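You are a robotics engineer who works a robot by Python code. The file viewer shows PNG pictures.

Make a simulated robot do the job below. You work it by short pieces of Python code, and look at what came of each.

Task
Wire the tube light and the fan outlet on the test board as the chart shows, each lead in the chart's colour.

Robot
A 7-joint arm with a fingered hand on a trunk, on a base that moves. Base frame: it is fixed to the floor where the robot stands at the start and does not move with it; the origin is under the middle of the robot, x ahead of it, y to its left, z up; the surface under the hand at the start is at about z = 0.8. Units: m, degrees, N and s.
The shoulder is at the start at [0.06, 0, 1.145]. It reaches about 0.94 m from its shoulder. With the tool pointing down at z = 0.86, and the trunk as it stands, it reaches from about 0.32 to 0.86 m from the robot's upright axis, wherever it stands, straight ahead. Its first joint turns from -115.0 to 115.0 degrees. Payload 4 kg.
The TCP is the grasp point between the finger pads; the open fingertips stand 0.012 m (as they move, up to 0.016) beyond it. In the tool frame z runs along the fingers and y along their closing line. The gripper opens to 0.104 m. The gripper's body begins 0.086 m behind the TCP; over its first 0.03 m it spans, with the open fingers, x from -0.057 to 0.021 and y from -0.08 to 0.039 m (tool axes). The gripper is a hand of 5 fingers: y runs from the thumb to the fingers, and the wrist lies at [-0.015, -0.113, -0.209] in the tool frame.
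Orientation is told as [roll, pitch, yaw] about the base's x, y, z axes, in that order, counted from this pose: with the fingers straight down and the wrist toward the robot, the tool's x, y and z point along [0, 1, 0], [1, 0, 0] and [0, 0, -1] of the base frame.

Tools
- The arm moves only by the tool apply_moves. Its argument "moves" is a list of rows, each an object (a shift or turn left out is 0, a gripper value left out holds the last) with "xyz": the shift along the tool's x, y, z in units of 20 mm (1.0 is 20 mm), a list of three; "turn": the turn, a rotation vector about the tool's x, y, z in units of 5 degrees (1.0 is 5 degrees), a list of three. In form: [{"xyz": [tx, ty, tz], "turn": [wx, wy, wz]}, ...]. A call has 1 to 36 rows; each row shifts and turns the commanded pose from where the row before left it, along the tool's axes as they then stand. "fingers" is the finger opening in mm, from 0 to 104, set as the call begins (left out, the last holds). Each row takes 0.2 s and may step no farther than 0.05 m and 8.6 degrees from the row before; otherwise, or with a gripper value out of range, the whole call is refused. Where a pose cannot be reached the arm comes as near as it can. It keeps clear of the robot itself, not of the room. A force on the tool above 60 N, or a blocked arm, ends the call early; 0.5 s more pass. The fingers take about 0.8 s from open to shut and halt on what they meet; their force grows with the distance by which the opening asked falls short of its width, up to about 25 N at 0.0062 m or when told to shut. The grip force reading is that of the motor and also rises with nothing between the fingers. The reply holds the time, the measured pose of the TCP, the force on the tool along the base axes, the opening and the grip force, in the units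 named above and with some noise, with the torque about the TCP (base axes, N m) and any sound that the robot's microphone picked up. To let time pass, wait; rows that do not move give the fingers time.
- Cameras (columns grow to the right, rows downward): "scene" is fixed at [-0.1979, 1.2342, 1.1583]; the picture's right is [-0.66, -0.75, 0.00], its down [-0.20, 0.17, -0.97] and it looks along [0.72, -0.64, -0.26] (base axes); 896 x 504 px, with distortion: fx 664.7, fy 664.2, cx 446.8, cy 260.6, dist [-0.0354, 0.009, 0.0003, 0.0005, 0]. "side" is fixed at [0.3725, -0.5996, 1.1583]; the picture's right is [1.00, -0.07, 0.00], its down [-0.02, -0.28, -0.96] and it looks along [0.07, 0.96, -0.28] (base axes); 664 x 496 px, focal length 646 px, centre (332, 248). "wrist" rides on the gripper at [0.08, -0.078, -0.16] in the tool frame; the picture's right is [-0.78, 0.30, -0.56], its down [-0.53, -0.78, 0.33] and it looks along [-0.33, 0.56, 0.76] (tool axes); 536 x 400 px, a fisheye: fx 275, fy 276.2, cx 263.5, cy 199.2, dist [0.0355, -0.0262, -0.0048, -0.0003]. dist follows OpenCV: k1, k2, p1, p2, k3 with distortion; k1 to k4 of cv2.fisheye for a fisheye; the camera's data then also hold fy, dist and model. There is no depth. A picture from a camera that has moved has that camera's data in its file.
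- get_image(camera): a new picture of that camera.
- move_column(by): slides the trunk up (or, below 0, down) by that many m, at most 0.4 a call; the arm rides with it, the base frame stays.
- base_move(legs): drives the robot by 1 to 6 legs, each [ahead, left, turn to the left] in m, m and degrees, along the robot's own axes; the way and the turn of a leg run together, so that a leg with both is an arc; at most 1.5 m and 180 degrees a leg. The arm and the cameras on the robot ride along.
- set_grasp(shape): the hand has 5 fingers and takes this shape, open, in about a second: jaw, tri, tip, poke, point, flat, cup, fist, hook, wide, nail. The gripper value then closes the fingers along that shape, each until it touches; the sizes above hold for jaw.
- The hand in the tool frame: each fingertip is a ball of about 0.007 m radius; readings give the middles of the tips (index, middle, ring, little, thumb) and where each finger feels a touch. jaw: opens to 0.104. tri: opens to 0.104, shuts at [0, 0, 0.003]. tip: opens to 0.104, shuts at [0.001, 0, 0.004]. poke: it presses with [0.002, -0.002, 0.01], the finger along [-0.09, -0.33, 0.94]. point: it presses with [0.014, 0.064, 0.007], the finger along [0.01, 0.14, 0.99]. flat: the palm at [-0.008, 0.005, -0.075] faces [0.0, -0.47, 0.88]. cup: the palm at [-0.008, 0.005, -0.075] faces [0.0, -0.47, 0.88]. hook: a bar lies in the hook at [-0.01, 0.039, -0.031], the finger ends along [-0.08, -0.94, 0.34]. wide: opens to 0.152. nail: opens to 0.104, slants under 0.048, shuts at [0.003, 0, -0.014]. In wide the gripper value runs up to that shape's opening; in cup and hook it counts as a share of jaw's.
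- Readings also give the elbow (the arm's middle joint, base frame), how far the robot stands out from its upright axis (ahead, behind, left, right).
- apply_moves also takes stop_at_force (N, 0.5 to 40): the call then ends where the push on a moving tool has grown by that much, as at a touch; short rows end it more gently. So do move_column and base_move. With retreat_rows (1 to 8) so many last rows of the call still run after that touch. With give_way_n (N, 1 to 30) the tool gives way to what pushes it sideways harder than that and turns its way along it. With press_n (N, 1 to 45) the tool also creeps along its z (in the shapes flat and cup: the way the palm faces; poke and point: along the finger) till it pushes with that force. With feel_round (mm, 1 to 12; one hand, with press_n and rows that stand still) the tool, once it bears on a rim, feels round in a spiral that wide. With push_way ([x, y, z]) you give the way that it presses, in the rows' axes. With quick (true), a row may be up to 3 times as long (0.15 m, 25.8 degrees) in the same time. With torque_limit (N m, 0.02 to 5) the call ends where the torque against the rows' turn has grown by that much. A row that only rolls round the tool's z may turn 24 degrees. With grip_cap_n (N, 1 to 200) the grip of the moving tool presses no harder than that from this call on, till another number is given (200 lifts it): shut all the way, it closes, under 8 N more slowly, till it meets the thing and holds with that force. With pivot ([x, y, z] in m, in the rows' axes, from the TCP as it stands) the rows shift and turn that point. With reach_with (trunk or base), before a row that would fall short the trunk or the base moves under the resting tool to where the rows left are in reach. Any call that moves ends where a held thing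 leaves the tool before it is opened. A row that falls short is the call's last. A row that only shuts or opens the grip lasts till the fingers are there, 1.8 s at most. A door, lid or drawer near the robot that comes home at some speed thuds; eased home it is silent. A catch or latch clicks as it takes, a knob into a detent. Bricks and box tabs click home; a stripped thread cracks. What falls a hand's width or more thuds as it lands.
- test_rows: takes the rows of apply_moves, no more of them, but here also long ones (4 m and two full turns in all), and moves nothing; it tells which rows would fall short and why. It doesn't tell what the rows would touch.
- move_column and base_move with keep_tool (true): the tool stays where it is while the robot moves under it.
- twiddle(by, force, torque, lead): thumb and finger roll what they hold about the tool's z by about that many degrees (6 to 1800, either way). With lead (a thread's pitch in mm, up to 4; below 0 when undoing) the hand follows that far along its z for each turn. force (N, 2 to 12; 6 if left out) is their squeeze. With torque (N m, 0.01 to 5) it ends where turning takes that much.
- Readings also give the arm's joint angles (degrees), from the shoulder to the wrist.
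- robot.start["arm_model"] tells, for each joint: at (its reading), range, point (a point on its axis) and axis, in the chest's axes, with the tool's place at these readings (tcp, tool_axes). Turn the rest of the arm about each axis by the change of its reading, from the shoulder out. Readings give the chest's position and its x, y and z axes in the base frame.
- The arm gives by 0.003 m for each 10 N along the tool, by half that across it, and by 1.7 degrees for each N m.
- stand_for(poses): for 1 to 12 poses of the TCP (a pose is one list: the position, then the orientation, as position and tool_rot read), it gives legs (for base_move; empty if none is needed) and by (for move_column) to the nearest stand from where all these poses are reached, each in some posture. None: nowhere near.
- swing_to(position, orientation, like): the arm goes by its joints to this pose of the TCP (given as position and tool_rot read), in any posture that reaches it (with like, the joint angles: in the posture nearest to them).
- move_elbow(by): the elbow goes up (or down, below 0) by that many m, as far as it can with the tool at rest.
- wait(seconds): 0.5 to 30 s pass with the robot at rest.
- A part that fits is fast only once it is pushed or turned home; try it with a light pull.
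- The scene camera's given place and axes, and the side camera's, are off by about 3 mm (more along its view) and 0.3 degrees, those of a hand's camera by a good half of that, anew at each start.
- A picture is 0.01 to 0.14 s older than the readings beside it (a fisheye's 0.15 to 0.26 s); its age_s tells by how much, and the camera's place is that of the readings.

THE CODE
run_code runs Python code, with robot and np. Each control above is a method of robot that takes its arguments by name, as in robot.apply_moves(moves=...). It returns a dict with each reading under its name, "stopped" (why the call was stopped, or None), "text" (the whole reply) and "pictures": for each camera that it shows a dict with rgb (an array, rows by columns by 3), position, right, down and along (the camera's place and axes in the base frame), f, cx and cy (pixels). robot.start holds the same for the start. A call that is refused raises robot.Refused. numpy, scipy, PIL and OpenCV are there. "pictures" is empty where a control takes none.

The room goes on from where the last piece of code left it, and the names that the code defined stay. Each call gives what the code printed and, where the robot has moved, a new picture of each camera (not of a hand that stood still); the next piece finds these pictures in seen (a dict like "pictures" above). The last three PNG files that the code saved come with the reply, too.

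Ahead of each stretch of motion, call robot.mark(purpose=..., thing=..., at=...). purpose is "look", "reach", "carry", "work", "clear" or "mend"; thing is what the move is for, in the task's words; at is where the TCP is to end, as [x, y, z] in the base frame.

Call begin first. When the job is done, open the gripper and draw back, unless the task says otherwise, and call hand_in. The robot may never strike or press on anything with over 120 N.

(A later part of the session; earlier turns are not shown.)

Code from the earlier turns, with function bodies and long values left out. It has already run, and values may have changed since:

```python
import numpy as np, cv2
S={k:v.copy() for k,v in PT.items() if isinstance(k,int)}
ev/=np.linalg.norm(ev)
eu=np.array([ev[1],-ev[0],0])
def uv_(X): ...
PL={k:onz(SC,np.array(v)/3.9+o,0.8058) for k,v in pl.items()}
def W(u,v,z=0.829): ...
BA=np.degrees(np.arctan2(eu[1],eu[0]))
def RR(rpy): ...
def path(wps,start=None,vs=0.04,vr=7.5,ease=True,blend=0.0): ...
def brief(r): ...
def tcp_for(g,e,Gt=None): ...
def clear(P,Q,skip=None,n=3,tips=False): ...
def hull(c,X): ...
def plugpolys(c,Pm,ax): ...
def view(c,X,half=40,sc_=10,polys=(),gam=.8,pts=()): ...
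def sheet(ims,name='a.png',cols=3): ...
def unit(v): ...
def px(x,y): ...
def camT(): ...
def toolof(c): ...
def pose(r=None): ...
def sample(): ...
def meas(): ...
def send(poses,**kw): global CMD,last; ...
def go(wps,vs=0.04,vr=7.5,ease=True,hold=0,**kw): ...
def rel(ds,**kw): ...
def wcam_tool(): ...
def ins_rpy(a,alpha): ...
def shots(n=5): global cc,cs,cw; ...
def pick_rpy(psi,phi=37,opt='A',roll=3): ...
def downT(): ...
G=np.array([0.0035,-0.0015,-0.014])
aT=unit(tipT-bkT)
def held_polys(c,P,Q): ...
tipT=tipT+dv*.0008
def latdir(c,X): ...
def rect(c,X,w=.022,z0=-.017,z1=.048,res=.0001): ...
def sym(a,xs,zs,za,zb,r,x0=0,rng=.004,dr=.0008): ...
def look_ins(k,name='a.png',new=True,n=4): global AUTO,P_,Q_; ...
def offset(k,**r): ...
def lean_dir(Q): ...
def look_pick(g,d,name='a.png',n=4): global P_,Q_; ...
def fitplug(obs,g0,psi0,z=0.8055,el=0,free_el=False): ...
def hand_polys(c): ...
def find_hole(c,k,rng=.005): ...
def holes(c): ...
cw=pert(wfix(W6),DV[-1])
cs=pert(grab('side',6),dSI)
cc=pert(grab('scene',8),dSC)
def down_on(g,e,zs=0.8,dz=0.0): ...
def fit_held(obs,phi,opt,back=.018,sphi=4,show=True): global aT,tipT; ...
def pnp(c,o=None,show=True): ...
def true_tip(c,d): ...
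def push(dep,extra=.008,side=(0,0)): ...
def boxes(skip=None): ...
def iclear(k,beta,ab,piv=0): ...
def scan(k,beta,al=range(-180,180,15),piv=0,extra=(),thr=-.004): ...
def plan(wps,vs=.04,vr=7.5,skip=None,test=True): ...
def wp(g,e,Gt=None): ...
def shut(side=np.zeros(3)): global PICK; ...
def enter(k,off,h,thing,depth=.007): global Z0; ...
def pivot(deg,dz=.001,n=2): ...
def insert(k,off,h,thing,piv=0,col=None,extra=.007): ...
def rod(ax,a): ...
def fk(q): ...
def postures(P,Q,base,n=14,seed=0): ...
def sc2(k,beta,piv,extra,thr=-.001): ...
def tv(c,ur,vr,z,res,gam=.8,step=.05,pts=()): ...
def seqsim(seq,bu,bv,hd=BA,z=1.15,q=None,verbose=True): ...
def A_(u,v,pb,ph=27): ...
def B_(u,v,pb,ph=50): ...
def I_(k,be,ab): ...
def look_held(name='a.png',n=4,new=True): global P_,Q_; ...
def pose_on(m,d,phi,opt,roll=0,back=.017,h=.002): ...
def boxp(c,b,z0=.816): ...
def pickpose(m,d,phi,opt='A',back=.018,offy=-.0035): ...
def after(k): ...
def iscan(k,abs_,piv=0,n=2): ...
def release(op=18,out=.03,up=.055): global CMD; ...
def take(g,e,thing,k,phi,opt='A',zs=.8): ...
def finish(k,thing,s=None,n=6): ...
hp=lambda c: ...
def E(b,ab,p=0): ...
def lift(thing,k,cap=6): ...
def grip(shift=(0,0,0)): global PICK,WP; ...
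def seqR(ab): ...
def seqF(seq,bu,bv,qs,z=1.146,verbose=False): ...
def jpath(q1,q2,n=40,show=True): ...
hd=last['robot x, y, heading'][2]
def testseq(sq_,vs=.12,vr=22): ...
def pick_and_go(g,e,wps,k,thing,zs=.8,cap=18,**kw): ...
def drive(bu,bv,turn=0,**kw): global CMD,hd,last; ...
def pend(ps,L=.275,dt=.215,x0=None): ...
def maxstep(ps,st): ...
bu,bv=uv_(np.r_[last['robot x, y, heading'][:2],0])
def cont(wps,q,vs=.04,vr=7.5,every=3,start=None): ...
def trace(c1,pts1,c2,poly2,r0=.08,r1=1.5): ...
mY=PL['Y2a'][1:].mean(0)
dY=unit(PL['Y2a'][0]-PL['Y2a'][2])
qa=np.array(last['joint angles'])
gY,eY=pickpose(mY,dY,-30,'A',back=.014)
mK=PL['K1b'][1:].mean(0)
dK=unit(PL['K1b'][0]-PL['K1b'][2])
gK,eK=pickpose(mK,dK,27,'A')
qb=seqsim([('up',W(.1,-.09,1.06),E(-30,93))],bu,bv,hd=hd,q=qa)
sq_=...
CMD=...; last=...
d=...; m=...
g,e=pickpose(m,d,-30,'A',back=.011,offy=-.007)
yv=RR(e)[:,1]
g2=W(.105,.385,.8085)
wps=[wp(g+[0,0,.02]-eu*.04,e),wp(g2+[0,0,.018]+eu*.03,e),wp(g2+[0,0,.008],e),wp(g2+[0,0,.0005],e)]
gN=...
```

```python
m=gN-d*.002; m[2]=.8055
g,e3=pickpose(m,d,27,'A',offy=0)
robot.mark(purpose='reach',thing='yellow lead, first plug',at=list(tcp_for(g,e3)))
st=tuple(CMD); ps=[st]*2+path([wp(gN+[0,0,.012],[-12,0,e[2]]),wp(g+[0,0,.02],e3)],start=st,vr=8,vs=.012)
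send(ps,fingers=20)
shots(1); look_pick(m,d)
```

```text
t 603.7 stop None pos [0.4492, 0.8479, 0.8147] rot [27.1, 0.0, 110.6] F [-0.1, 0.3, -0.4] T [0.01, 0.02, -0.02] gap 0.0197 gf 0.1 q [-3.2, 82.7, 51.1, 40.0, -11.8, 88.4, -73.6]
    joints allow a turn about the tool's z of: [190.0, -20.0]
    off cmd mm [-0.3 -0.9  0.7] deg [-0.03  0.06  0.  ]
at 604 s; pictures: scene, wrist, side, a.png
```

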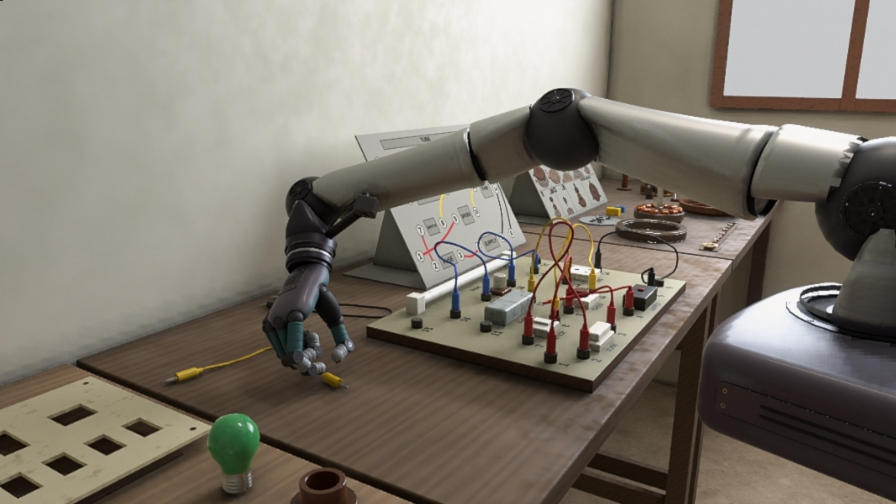

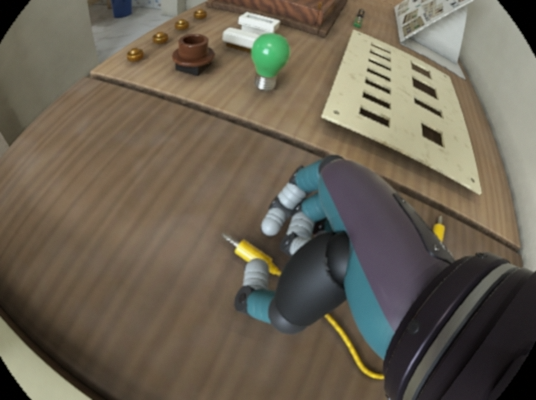

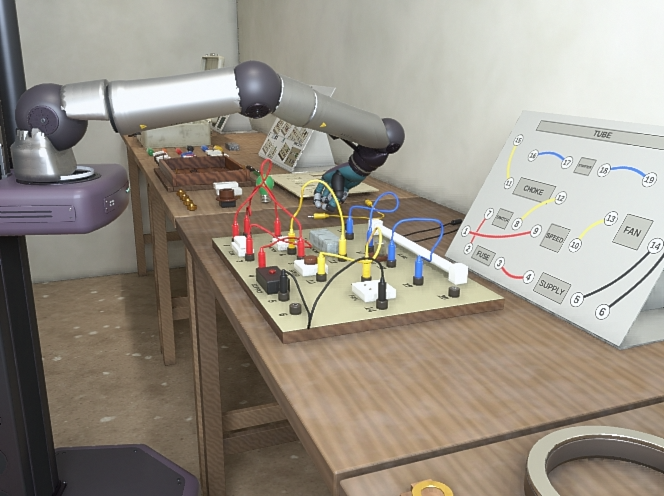

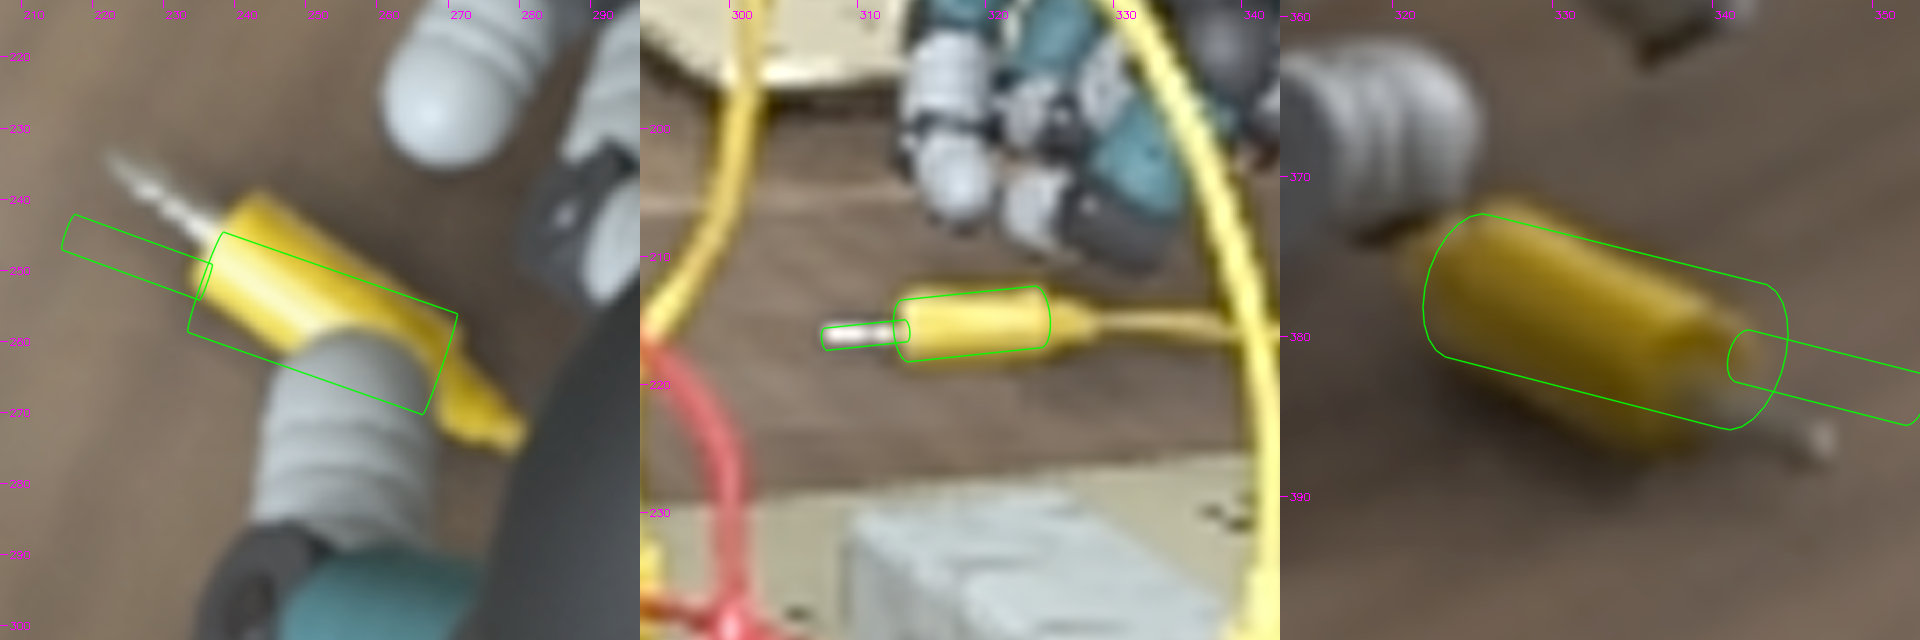

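```python
m,d,psi=fitplug([(cw,'t',(221.8,233.6)),(cw,'f',(238.3,245.3)),(cs,'t',(307.6,216)),(cs,'f',(313.3,215.7)),(cs,'b',(324.4,215.2)),(cc,'t',(347,386.6)),(cc,'f',(339,383.4))],m,-172)
g,e=pickpose(m,d,27,'A',offy=0); print(g,e)
fit_held([],26.5,'A',back=.018,sphi=1,show=False); eI=ins_rpy(aT,30+BA); iscan(15,[20,30,40])
wps=[wp(W(.11,.36,.895),E(10,68)),wp(W(.10,.28,.925),E(-32,45)),wp(S[15]+[0,0,.032]+ev*.008,[eI[0]+3,eI[1],eI[2]],tipT),wp(S[15]+[0,0,.010],eI,tipT)]
if plan([wp(g,e),wp(g+[0,0,.034],e)]+wps,skip=15):
    if pick_and_go(g,e,wps,15,'yellow lead, first plug',vs=.03): look_ins(15,n=2)
```

```text
mid [0.4482 0.8486 0.8053] [0.106  0.3858] psi -175.0 el -0.1 res [ 0.7  1.1  0.6  0.7 -2.5 -0.7 -0.5 -0.6 -0.4 -0.5 -0.   0.6 -0.1 -0.9 -0.4 -0.1]
[0.4532 0.8491 0.8083] [27, 0, np.float64(94.96126002890423)]
20 [-63.5   0.   36.8] [(0.0192, 'ttip', 'board'), (0.0218, 'itip', 'tube')] early [(0.0245, 'itip', 'tube')]
30 [-63.5   0.   46.8] [(0.0192, 'ttip', 'board'), (0.0219, 'cam', 'table')] early [(0.0272, 'itip', 'tube')]
40 [-63.5   0.   56.8] [(0.0192, 'ttip', 'board'), (0.0219, 'cam', 'table')] early [(0.0297, 'itip', 'tube')]
sim q [ 17.  59.  53.  81. -10.  44. -60.] err 0.0000 margin 30 elbow [0.26 0.48 1.24] wrist [0.49 0.7  1.09]
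sim q [-25.  29.  -7. 114.  -3. -14. -46.] err 0.0001 margin 38 elbow [0.12 0.64 1.36] wrist [0.33 0.69 1.09]
sim q [-51.  51. -32. 116.  28. -42. -59.] err 0.0001 margin 35 elbow [0.14 0.78 1.28] wrist [0.3  0.71 0.97]
19 rows; clearance (0.0039, 'ttip', 'table')
every row is in reach
t 605.3 stop None pos [0.4498, 0.8512, 0.7949] rot [26.9, 0.0, 95.1] F [-1.1, 0.3, 0.2] T [0.02, -0.04, -0.01] gap 0.0197 gf 0.0 q [3.4, 80.7, 50.5, 52.1, -8.4, 71.9, -65.1]
    touch: [[-0.0027, 0.0194, -0.008], -, -, -, -]
    joints allow a turn about the tool's z of: [180.0, -30.0]
    off cmd mm [-0.1  0.3 -0.3] deg [ 0.   -0.09  0.11]
t 606.2 stop None pos [0.4505, 0.851, 0.7941] rot [26.9, 0.0, 95.0] F [0.7, 0.8, 3.7] T [0.05, -0.01, 0.01] gap 0.0206 gf 0.1 q [3.4, 80.7, 50.5, 52.1, -8.5, 71.8, -65.2]
    mean force: [0.37, -0.11, 1.88]
    touch: [[-0.0036, 0.0215, -0.0088], -, -, -, [-0.0016, -0.0201, -0.0077]]
    joints allow a turn about the tool's z of: [180.0, -30.0]
t 607.9 stop None pos [0.4502, 0.8511, 0.794] rot [26.9, 0.0, 95.1] F [0.1, -0.6, 2.4] T [-0.01, -0.01, 0.04] gap 0.0074 gf 4.8 q [3.4, 80.7, 50.5, 52.1, -8.5, 71.8, -65.2]
    mean force: [0.06, 0.25, 2.68]
    touch: [[0.0005, 0.0073, -0.0107], -, -, -, [0.0024, -0.0063, -0.0142]]
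    joints allow a turn about the tool's z of: [180.0, -30.0]
G at pick [0.4536 0.849  0.8076] [0.0036, 0.0097, -0.014] [0.0032, -0.0129, -0.0157]
t 609.1 stop None pos [0.4494, 0.8506, 0.8135] rot [27.0, 0.0, 95.1] F [-0.1, 0.6, -0.6] T [0.01, 0.02, 0.0] gap 0.006 gf 2.8 q [3.9, 78.7, 50.9, 53.3, -7.9, 72.4, -64.1]
    touch: [[0.0028, 0.0048, -0.0125], -, -, -, [0.0024, -0.0067, -0.0143]]
    joints allow a turn about the tool's z of: [180.0, -40.0]
    off cmd mm [-1.5  0.5 -0. ] deg [-0.03  0.05 -0.05]
t 610.1 stop None pos [0.4506, 0.8503, 0.8261] rot [26.9, -0.1, 95.0] F [0.9, 0.0, -0.1] T [0.01, 0.02, 0.01] gap 0.0059 gf 8.1 q [4.1, 77.3, 51.2, 53.4, -7.5, 73.4, -63.4]
    touch: [[0.0034, 0.0045, -0.0119], -, -, -, [0.0015, -0.0075, -0.0125]]
    joints allow a turn about the tool's z of: [180.0, -40.0]
    off cmd mm [ 0.5 -0.7 -2.4] deg [ 0.04 -0.01 -0.04]
t 613.9 stop None pos [0.5085, 0.6705, 0.8683] rot [-63.5, -0.3, 47.1] F [1.0, 0.9, 0.8] T [0.03, -0.02, 0.02] gap 0.0051 gf 8.0 q [-48.7, 49.4, -29.5, 116.7, 28.5, -43.0, -61.2]
    touch: [[0.0027, 0.0038, -0.0117], -, -, -, [0.0037, -0.0067, -0.013]]
    joints allow a turn about the tool's z of: [340.0, -220.0]
    off cmd mm [-0.6  0.7 -0.5] deg [ 0.18 -0.13  0.25]
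w socket 0.7  body -0.2 (pred -0.5)  pin 1.5 (pred -0.5) l [-0.33 -0.94]
s socket -0.7  body 0.2 (pred -0.6)  pin 2.1 (pred -0.6) l [ 0.99 -0.1 ]
c socket -0.3  body -1.5 (pred -0.2)  pin 0.6 (pred -0.3) l [-0.62 -0.78]
pred tip-socket mm [-0.5  0.8  9.3] axis [ 0.002  0.003 -1.   ]
at 615 s; pictures: scene, wrist, side, a.png
```

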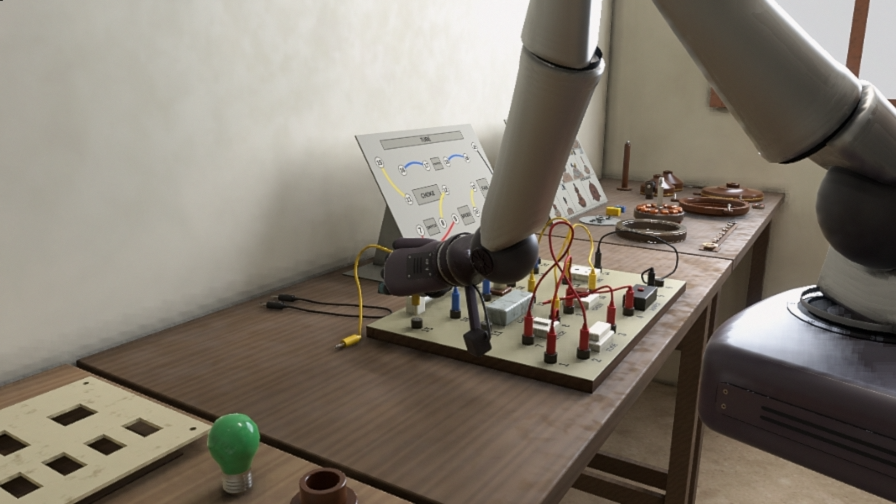

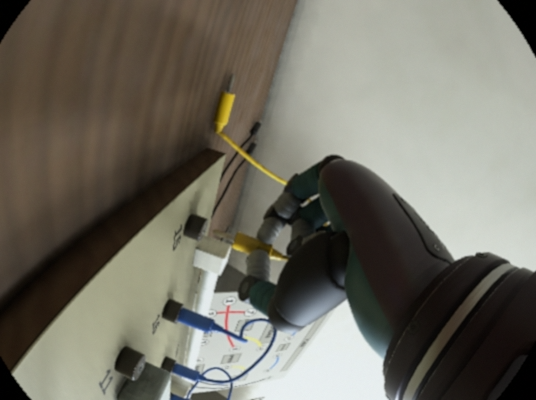

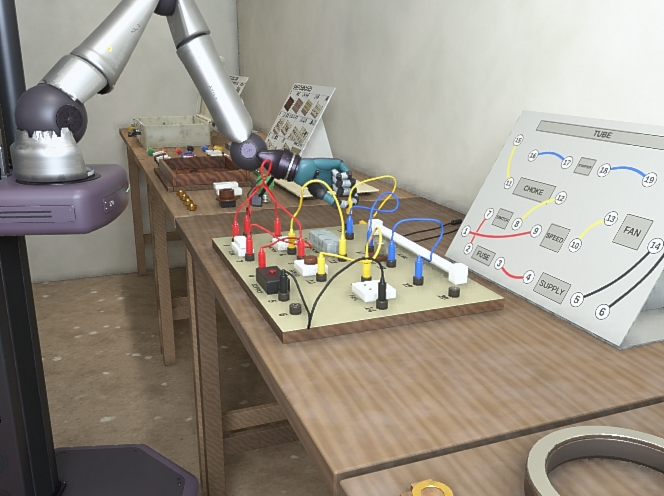

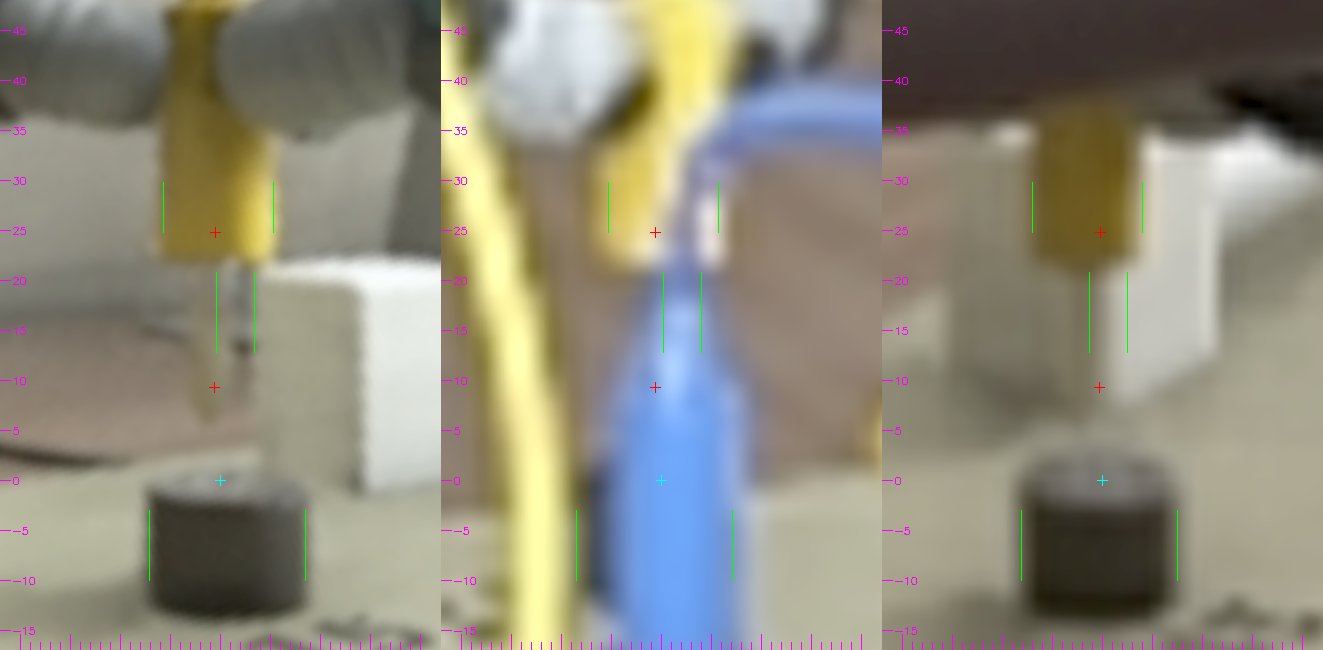

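```python
off=offset(15,w=-2.0,s=-.7,c=-1.5)
ok=insert(15,off,.0068,'yellow plug into socket 15',extra=.009)
after(15)
```

```text
offset mm [-0.45  2.25] resid [0.03 0.02 0.01 0.01 0.22]
t 617.0 stop stopped in row 7: the force on the tool changed by as much as was asked; the commanded pose now lies on the row's line, as far along as the tool got pos [0.5129, 0.6676, 0.8574] rot [-63.4, -0.3, 47.1] F [0.5, 1.9, -0.7] T [0.02, -0.09, -0.01] gap 0.0046 gf 14.1 q [-47.8, 51.4, -28.8, 115.9, 28.1, -44.1, -60.0]
    touch: [[0.0107, 0.0049, -0.009], -, -, -, [0.0049, -0.0069, -0.0111]]
    joints allow a turn about the tool's z of: [340.0, -220.0]
    stopped in row 7: the force on the tool changed by as much as was asked; the commanded pose now lies on the row's line, as far along as the tool got
depth mm 4.2
t 619.5 stop stopped in row 9: the force on the tool changed by as much as was asked; the commanded pose now lies on the row's line, as far along as the tool got pos [0.5115, 0.6685, 0.8514] rot [-63.6, -0.5, 47.3] F [-2.5, -1.5, 3.1] T [0.01, 0.02, 0.0] gap 0.0056 gf 25.0 q [-47.5, 52.5, -28.5, 115.5, 28.0, -44.9, -59.5]
    touch: [[0.004, 0.0032, -0.0109], -, -, -, [0.0036, -0.007, -0.011]]
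    joints allow a turn about the tool's z of: [340.0, -220.0]
    stopped in row 9: the force on the tool changed by as much as was asked; the commanded pose now lies on the row's line, as far along as the tool got
depth mm 8.9
NOT home
: 0.0056
grasp_force: 25.0
shape: nail
fingertips: [[0.0041, 0.0084, -0.0137], [-0.0086, -0.0018, -0.0589], [-0.0253, -0.0038, -0.0653], [-0.0374, -0.0046, -0.071], [0.0019, -0.0119, -0.0162]]
touch: [[0.004, 0.0032, -0.0109], -, -, -, [0.0036, -0.007, -0.011]]
at 620 s; pictures: scene, wrist, side, a.png
```

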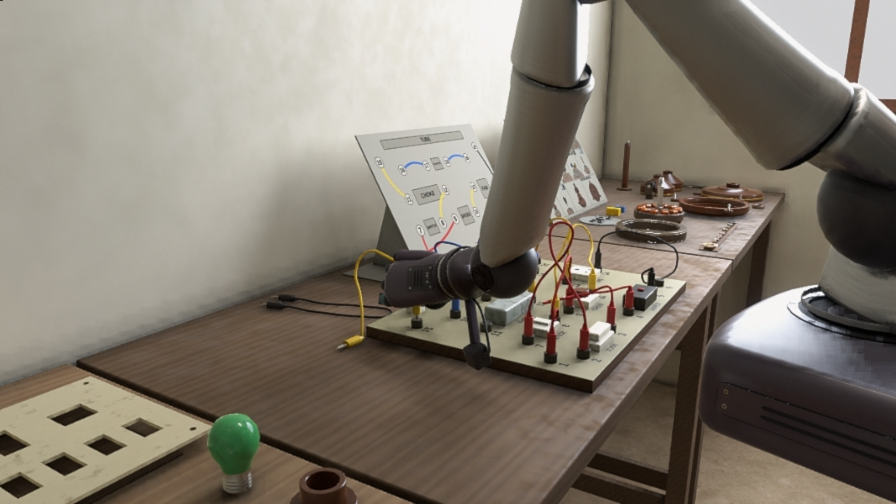

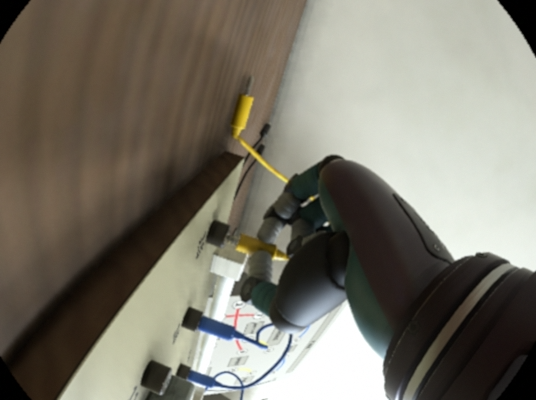

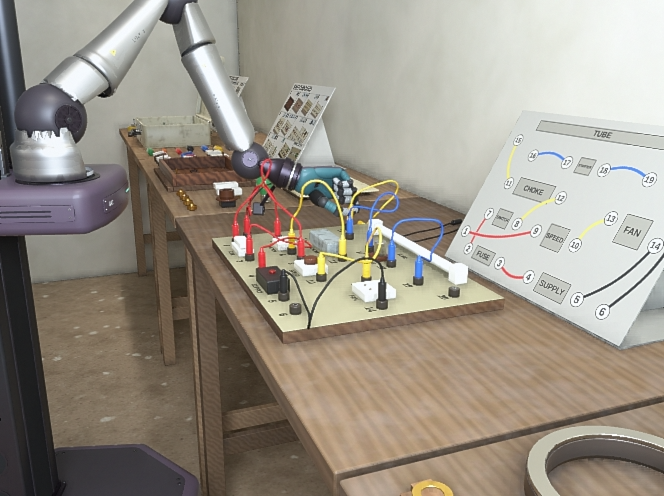

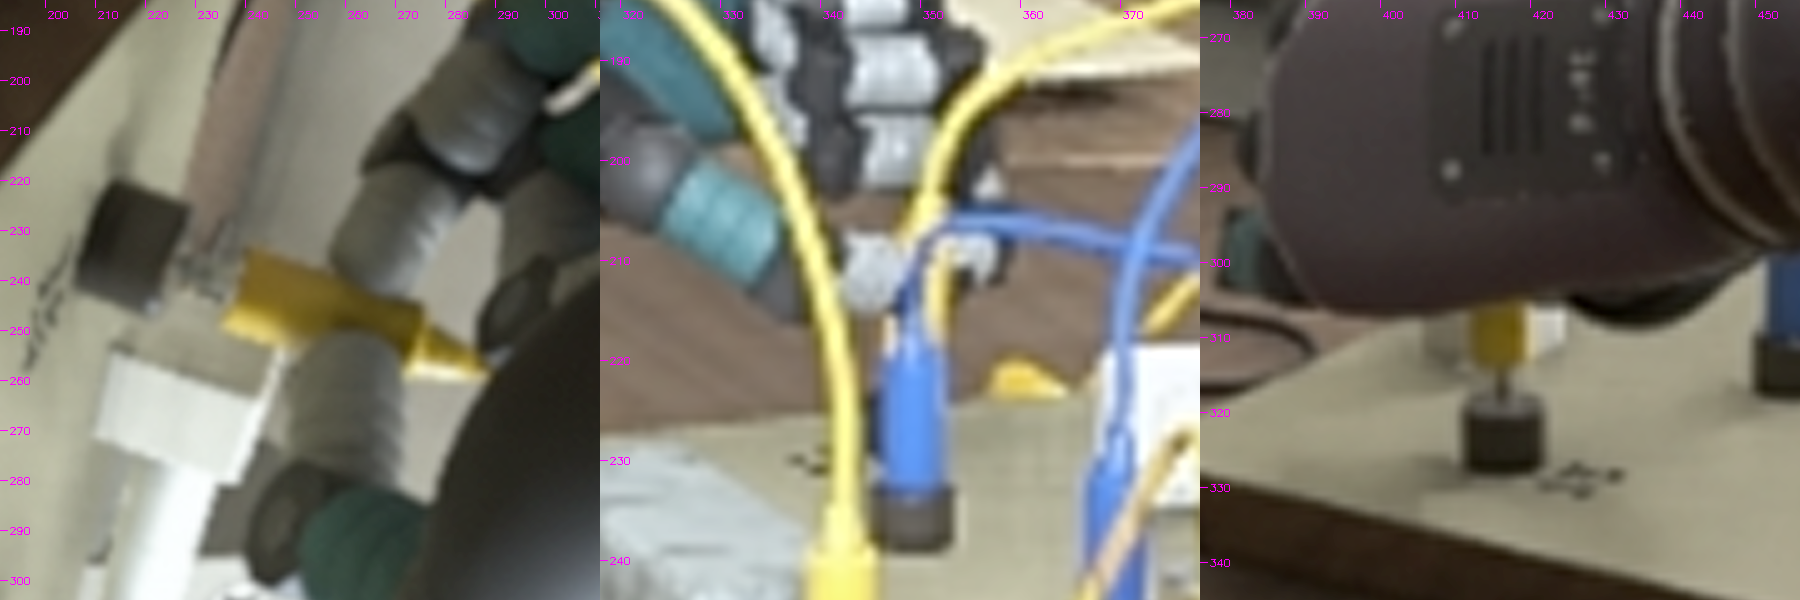

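```python
finish(15,'yellow',s=np.array([-.0024,-.001]),n=8)
after(15)
```

```text
t 623.0 stop None pos [0.5088, 0.6681, 0.8429] rot [-63.6, -0.7, 47.1] F [-3.4, 1.2, 16.5] T [0.14, 0.11, -0.02] gap 0.0057 gf 25.4 q [-47.2, 54.3, -27.8, 115.4, 28.3, -46.7, -58.5]
    touch: [[0.0028, 0.0041, -0.0114], -, -, -, [0.0028, -0.0072, -0.0123]]
    joints allow a turn about the tool's z of: [300.0, -220.0]
    heard: snap
    off cmd mm [0.1 0.8 5. ] deg [ 0.2  -0.25 -0.02]
depth mm 19.0
SNAP
: 0.0057
grasp_force: 25.4
shape: nail
fingertips: [[0.0039, 0.0088, -0.0134], [-0.0086, -0.0018, -0.0589], [-0.0253, -0.0038, -0.0653], [-0.0374, -0.0046, -0.071], [0.0026, -0.0107, -0.0157]]
touch: [[0.0028, 0.0041, -0.0114], -, -, -, [0.0028, -0.0072, -0.0123]]
at 624 s; pictures: scene, wrist, side, a.png
```

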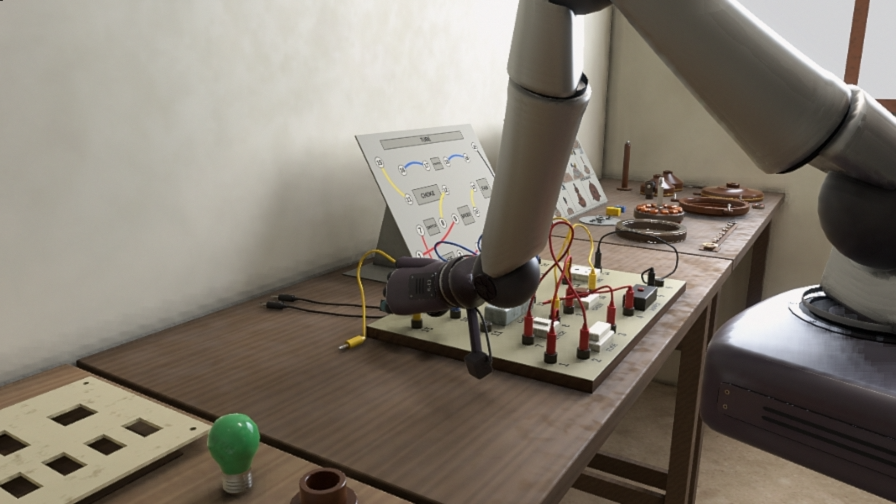

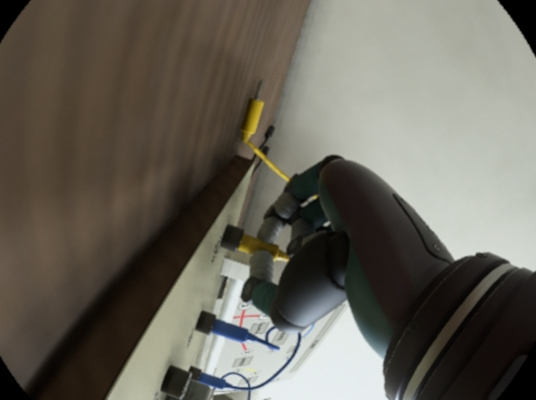

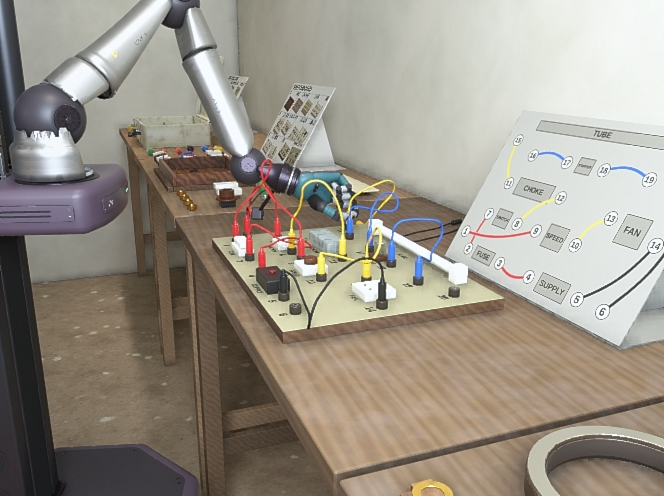

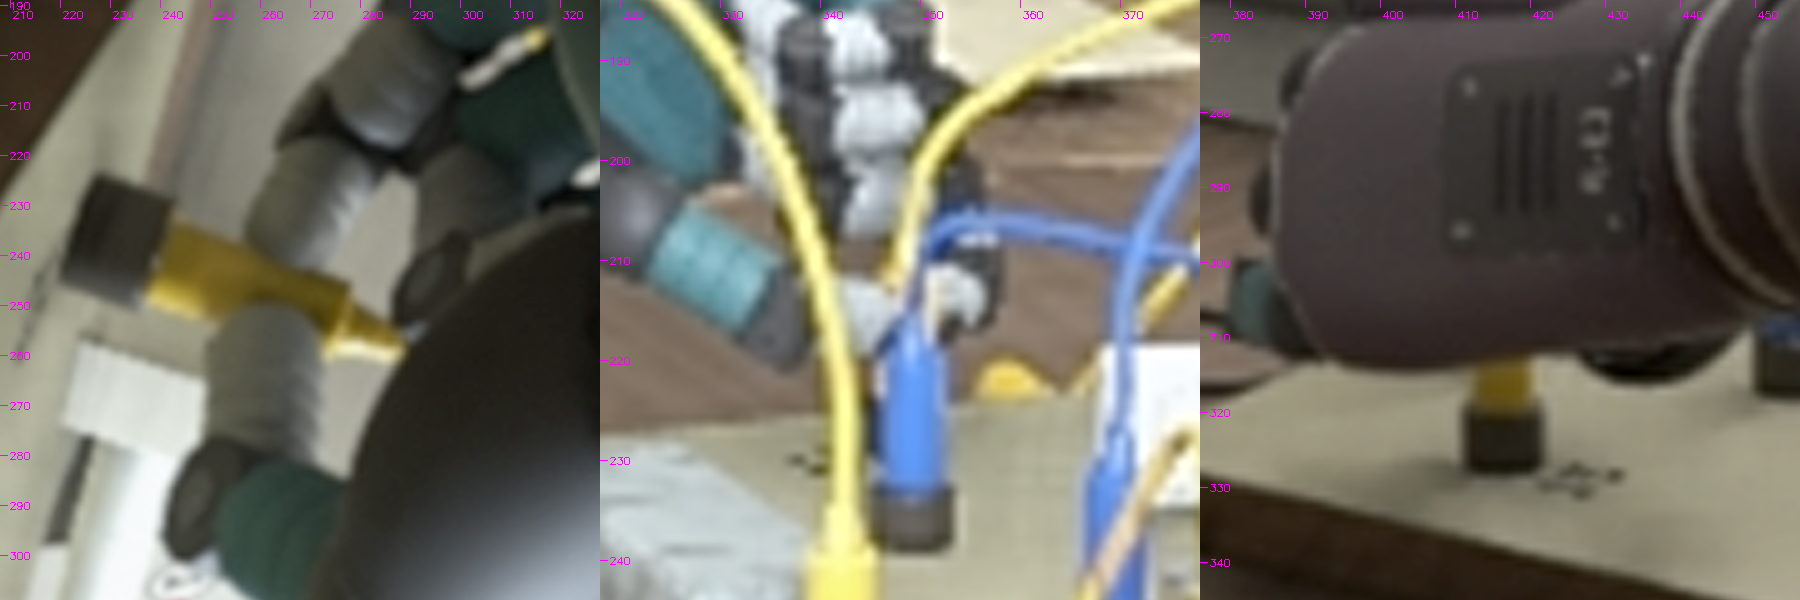

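```python
r=release(20,.05,.075)
shots(1); shots(3); P_,Q_=meas()
sheet([view(cc,(350,343),28,11),view(cw,W(.16,.29,.805),45,6.8),view(cs,(370,210),40,7.7)],'a.png')
sheet([tv(cc,(.0,.32),(.1,.42),.805,.0004),tv(cw,(.0,.32),(.1,.42),.805,.0004)],'b.png')
```

```text
t 629.0 stop None pos [0.4732, 0.7007, 0.9135] rot [-63.5, -0.2, 47.0] F [-0.5, 0.0, -0.2] T [-0.01, 0.0, 0.01] gap 0.0211 gf 0.1 q [-58.7, 40.6, -32.6, 121.4, 38.4, -39.1, -69.9]
    joints allow a turn about the tool's z of: [340.0, -220.0]
    off cmd mm [ 1.  -0.3 -2.2] deg [-0.1   0.23 -0.12]
at 630 s; pictures: scene, wrist, side, a.png, b.png
```

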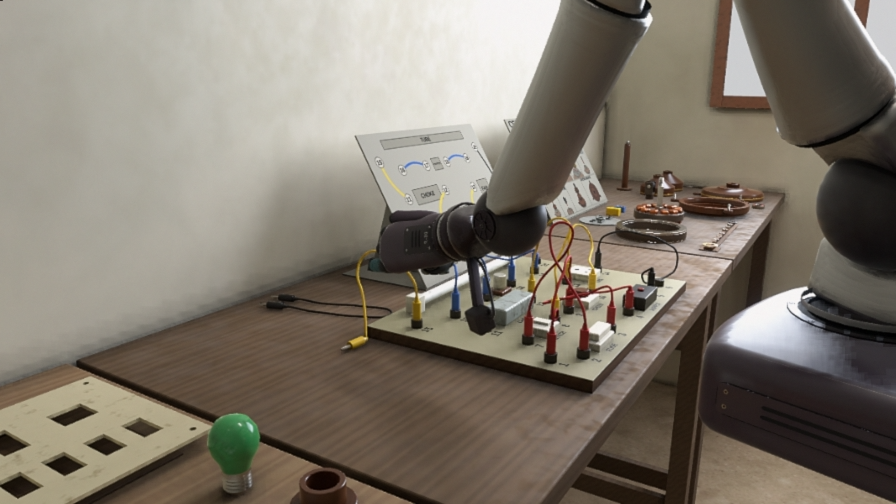

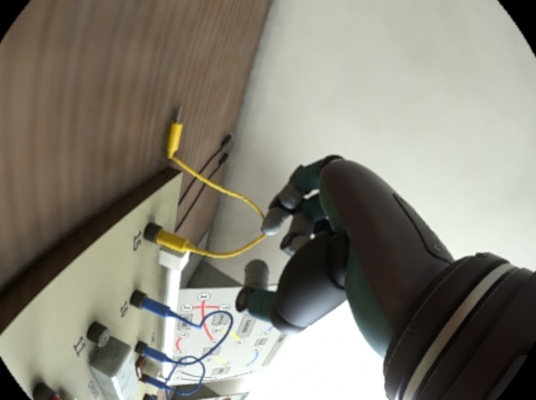

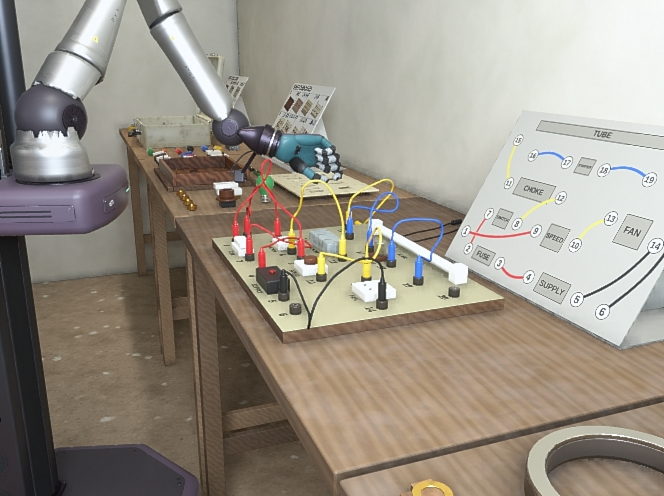

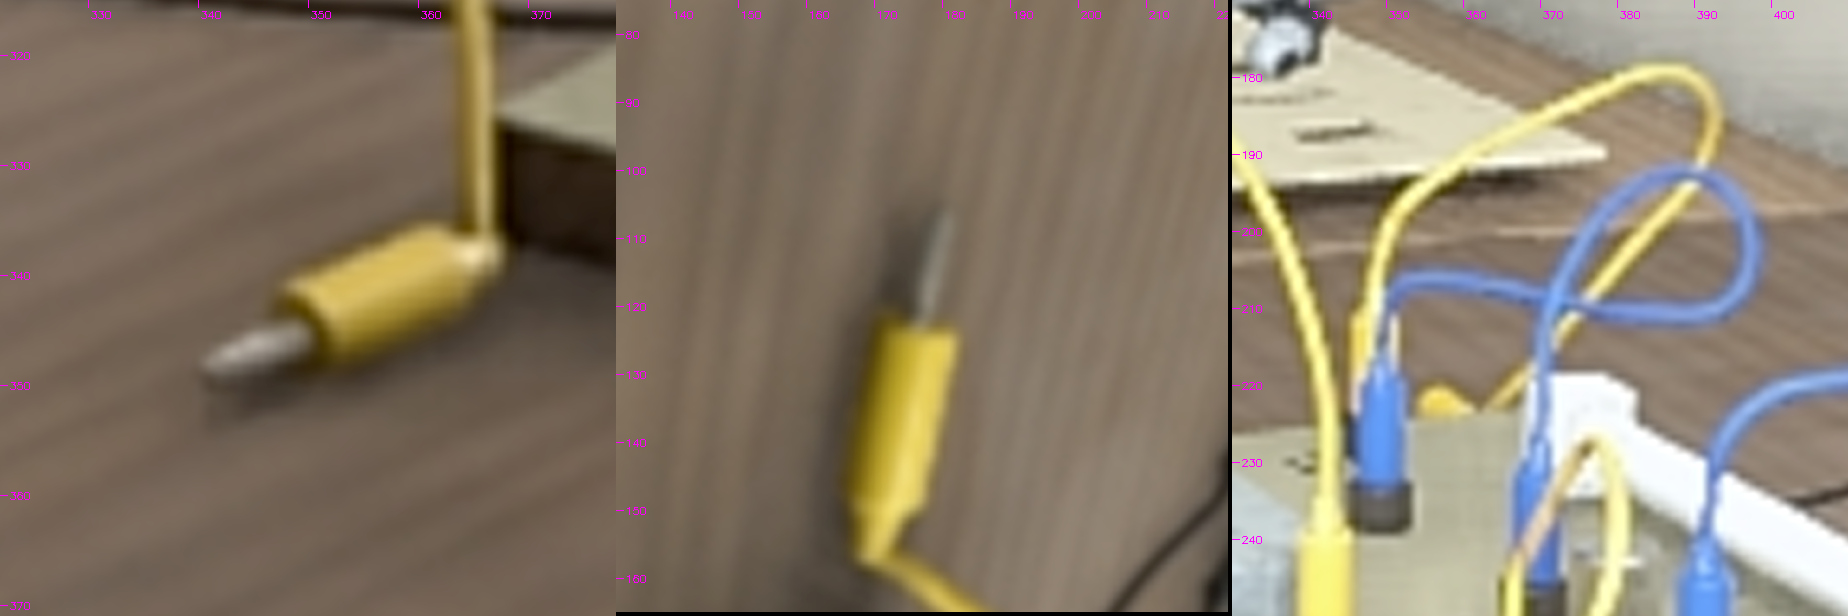

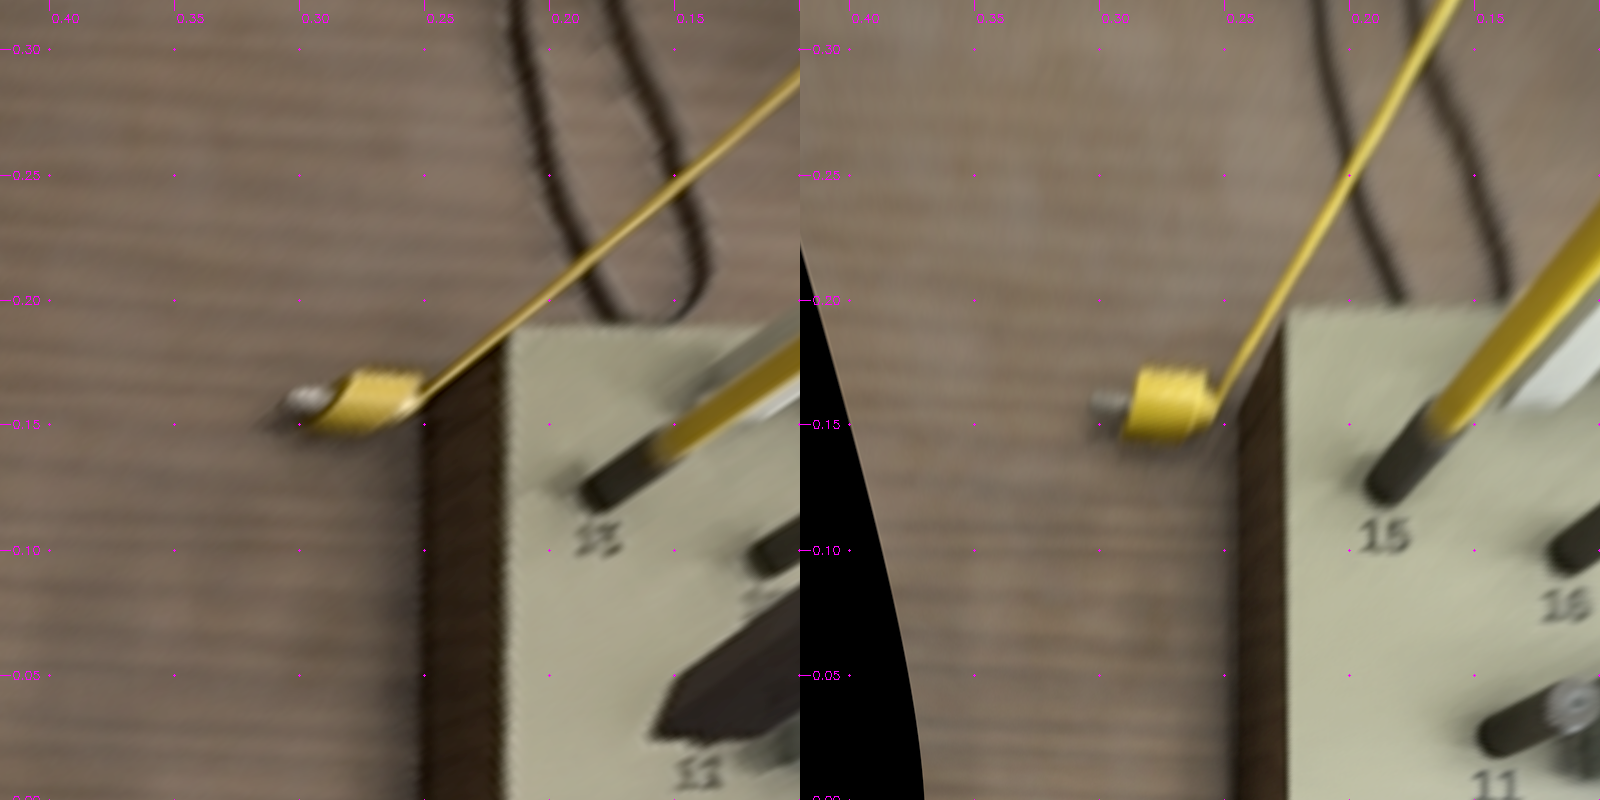

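```python
import inspect
shots(1)
print(meas())
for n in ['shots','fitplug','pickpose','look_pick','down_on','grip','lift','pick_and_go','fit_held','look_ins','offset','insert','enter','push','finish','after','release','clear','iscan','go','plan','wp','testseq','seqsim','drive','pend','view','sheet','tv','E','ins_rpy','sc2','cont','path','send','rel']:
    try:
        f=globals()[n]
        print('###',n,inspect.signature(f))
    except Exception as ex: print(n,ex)
```

```text
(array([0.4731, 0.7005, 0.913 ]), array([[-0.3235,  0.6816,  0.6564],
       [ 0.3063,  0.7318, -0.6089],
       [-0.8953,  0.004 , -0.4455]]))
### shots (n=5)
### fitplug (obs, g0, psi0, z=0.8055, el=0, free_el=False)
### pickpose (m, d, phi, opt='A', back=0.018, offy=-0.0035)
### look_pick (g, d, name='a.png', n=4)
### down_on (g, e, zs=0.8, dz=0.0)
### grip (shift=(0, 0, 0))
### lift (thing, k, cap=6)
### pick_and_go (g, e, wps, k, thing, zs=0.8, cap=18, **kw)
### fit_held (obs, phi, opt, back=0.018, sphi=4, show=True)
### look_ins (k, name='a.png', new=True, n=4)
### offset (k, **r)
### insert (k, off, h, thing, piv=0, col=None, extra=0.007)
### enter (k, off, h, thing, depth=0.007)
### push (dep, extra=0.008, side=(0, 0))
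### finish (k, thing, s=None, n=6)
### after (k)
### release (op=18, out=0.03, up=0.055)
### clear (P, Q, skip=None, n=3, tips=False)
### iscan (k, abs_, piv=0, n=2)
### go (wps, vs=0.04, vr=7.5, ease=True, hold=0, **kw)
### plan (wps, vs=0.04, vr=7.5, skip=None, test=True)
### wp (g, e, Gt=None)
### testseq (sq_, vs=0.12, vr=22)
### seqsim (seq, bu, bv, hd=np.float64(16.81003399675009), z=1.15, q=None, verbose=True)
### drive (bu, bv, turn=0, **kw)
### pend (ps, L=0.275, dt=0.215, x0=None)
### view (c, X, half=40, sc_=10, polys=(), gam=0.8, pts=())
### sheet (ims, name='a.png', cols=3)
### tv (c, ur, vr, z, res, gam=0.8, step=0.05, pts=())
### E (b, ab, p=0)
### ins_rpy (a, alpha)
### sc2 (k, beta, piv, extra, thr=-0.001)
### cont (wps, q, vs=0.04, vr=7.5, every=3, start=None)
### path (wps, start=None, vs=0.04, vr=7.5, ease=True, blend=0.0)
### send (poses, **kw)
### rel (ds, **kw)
at 630 s; pictures: none, as the robot has not moved
```

```python
import dis
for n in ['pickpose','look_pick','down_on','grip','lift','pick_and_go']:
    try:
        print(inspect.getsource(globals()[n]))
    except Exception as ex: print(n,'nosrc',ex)
from PIL import Image
print(type(cw), cw.keys())
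Image.fromarray(np.uint8(cw['rgb'])).resize((1072,800)).save('w.png')
Image.fromarray(np.uint8(cs['rgb'])).resize((1328,992)).save('s.png')
Image.fromarray(np.uint8(cc['rgb'])).resize((1344,756)).save('c.png')
```

```text
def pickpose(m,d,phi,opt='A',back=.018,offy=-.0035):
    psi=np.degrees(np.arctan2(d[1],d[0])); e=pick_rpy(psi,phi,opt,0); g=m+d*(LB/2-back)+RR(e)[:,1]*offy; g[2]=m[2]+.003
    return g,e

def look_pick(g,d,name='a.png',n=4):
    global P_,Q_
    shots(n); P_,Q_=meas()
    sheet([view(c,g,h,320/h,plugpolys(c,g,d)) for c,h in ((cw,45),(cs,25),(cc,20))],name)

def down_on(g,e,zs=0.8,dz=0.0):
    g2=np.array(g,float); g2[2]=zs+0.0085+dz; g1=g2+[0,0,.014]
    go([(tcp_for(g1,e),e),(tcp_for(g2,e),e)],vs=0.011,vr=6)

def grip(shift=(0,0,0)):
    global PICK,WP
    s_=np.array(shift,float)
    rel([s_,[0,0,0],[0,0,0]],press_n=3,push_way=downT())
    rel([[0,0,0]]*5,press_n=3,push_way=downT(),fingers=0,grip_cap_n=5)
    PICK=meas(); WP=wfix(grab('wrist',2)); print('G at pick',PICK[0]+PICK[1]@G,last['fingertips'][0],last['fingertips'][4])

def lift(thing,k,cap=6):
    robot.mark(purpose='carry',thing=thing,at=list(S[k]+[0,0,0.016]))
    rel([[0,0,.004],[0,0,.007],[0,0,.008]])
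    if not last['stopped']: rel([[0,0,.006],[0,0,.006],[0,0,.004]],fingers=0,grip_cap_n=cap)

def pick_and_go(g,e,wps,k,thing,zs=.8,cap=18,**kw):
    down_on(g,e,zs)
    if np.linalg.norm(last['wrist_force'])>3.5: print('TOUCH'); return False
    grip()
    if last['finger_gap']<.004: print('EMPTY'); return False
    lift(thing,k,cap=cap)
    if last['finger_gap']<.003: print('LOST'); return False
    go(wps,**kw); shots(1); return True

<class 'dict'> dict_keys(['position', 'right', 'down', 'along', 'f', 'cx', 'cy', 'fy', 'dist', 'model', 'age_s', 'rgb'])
at 630 s; pictures: w.png, s.png, c.png
```

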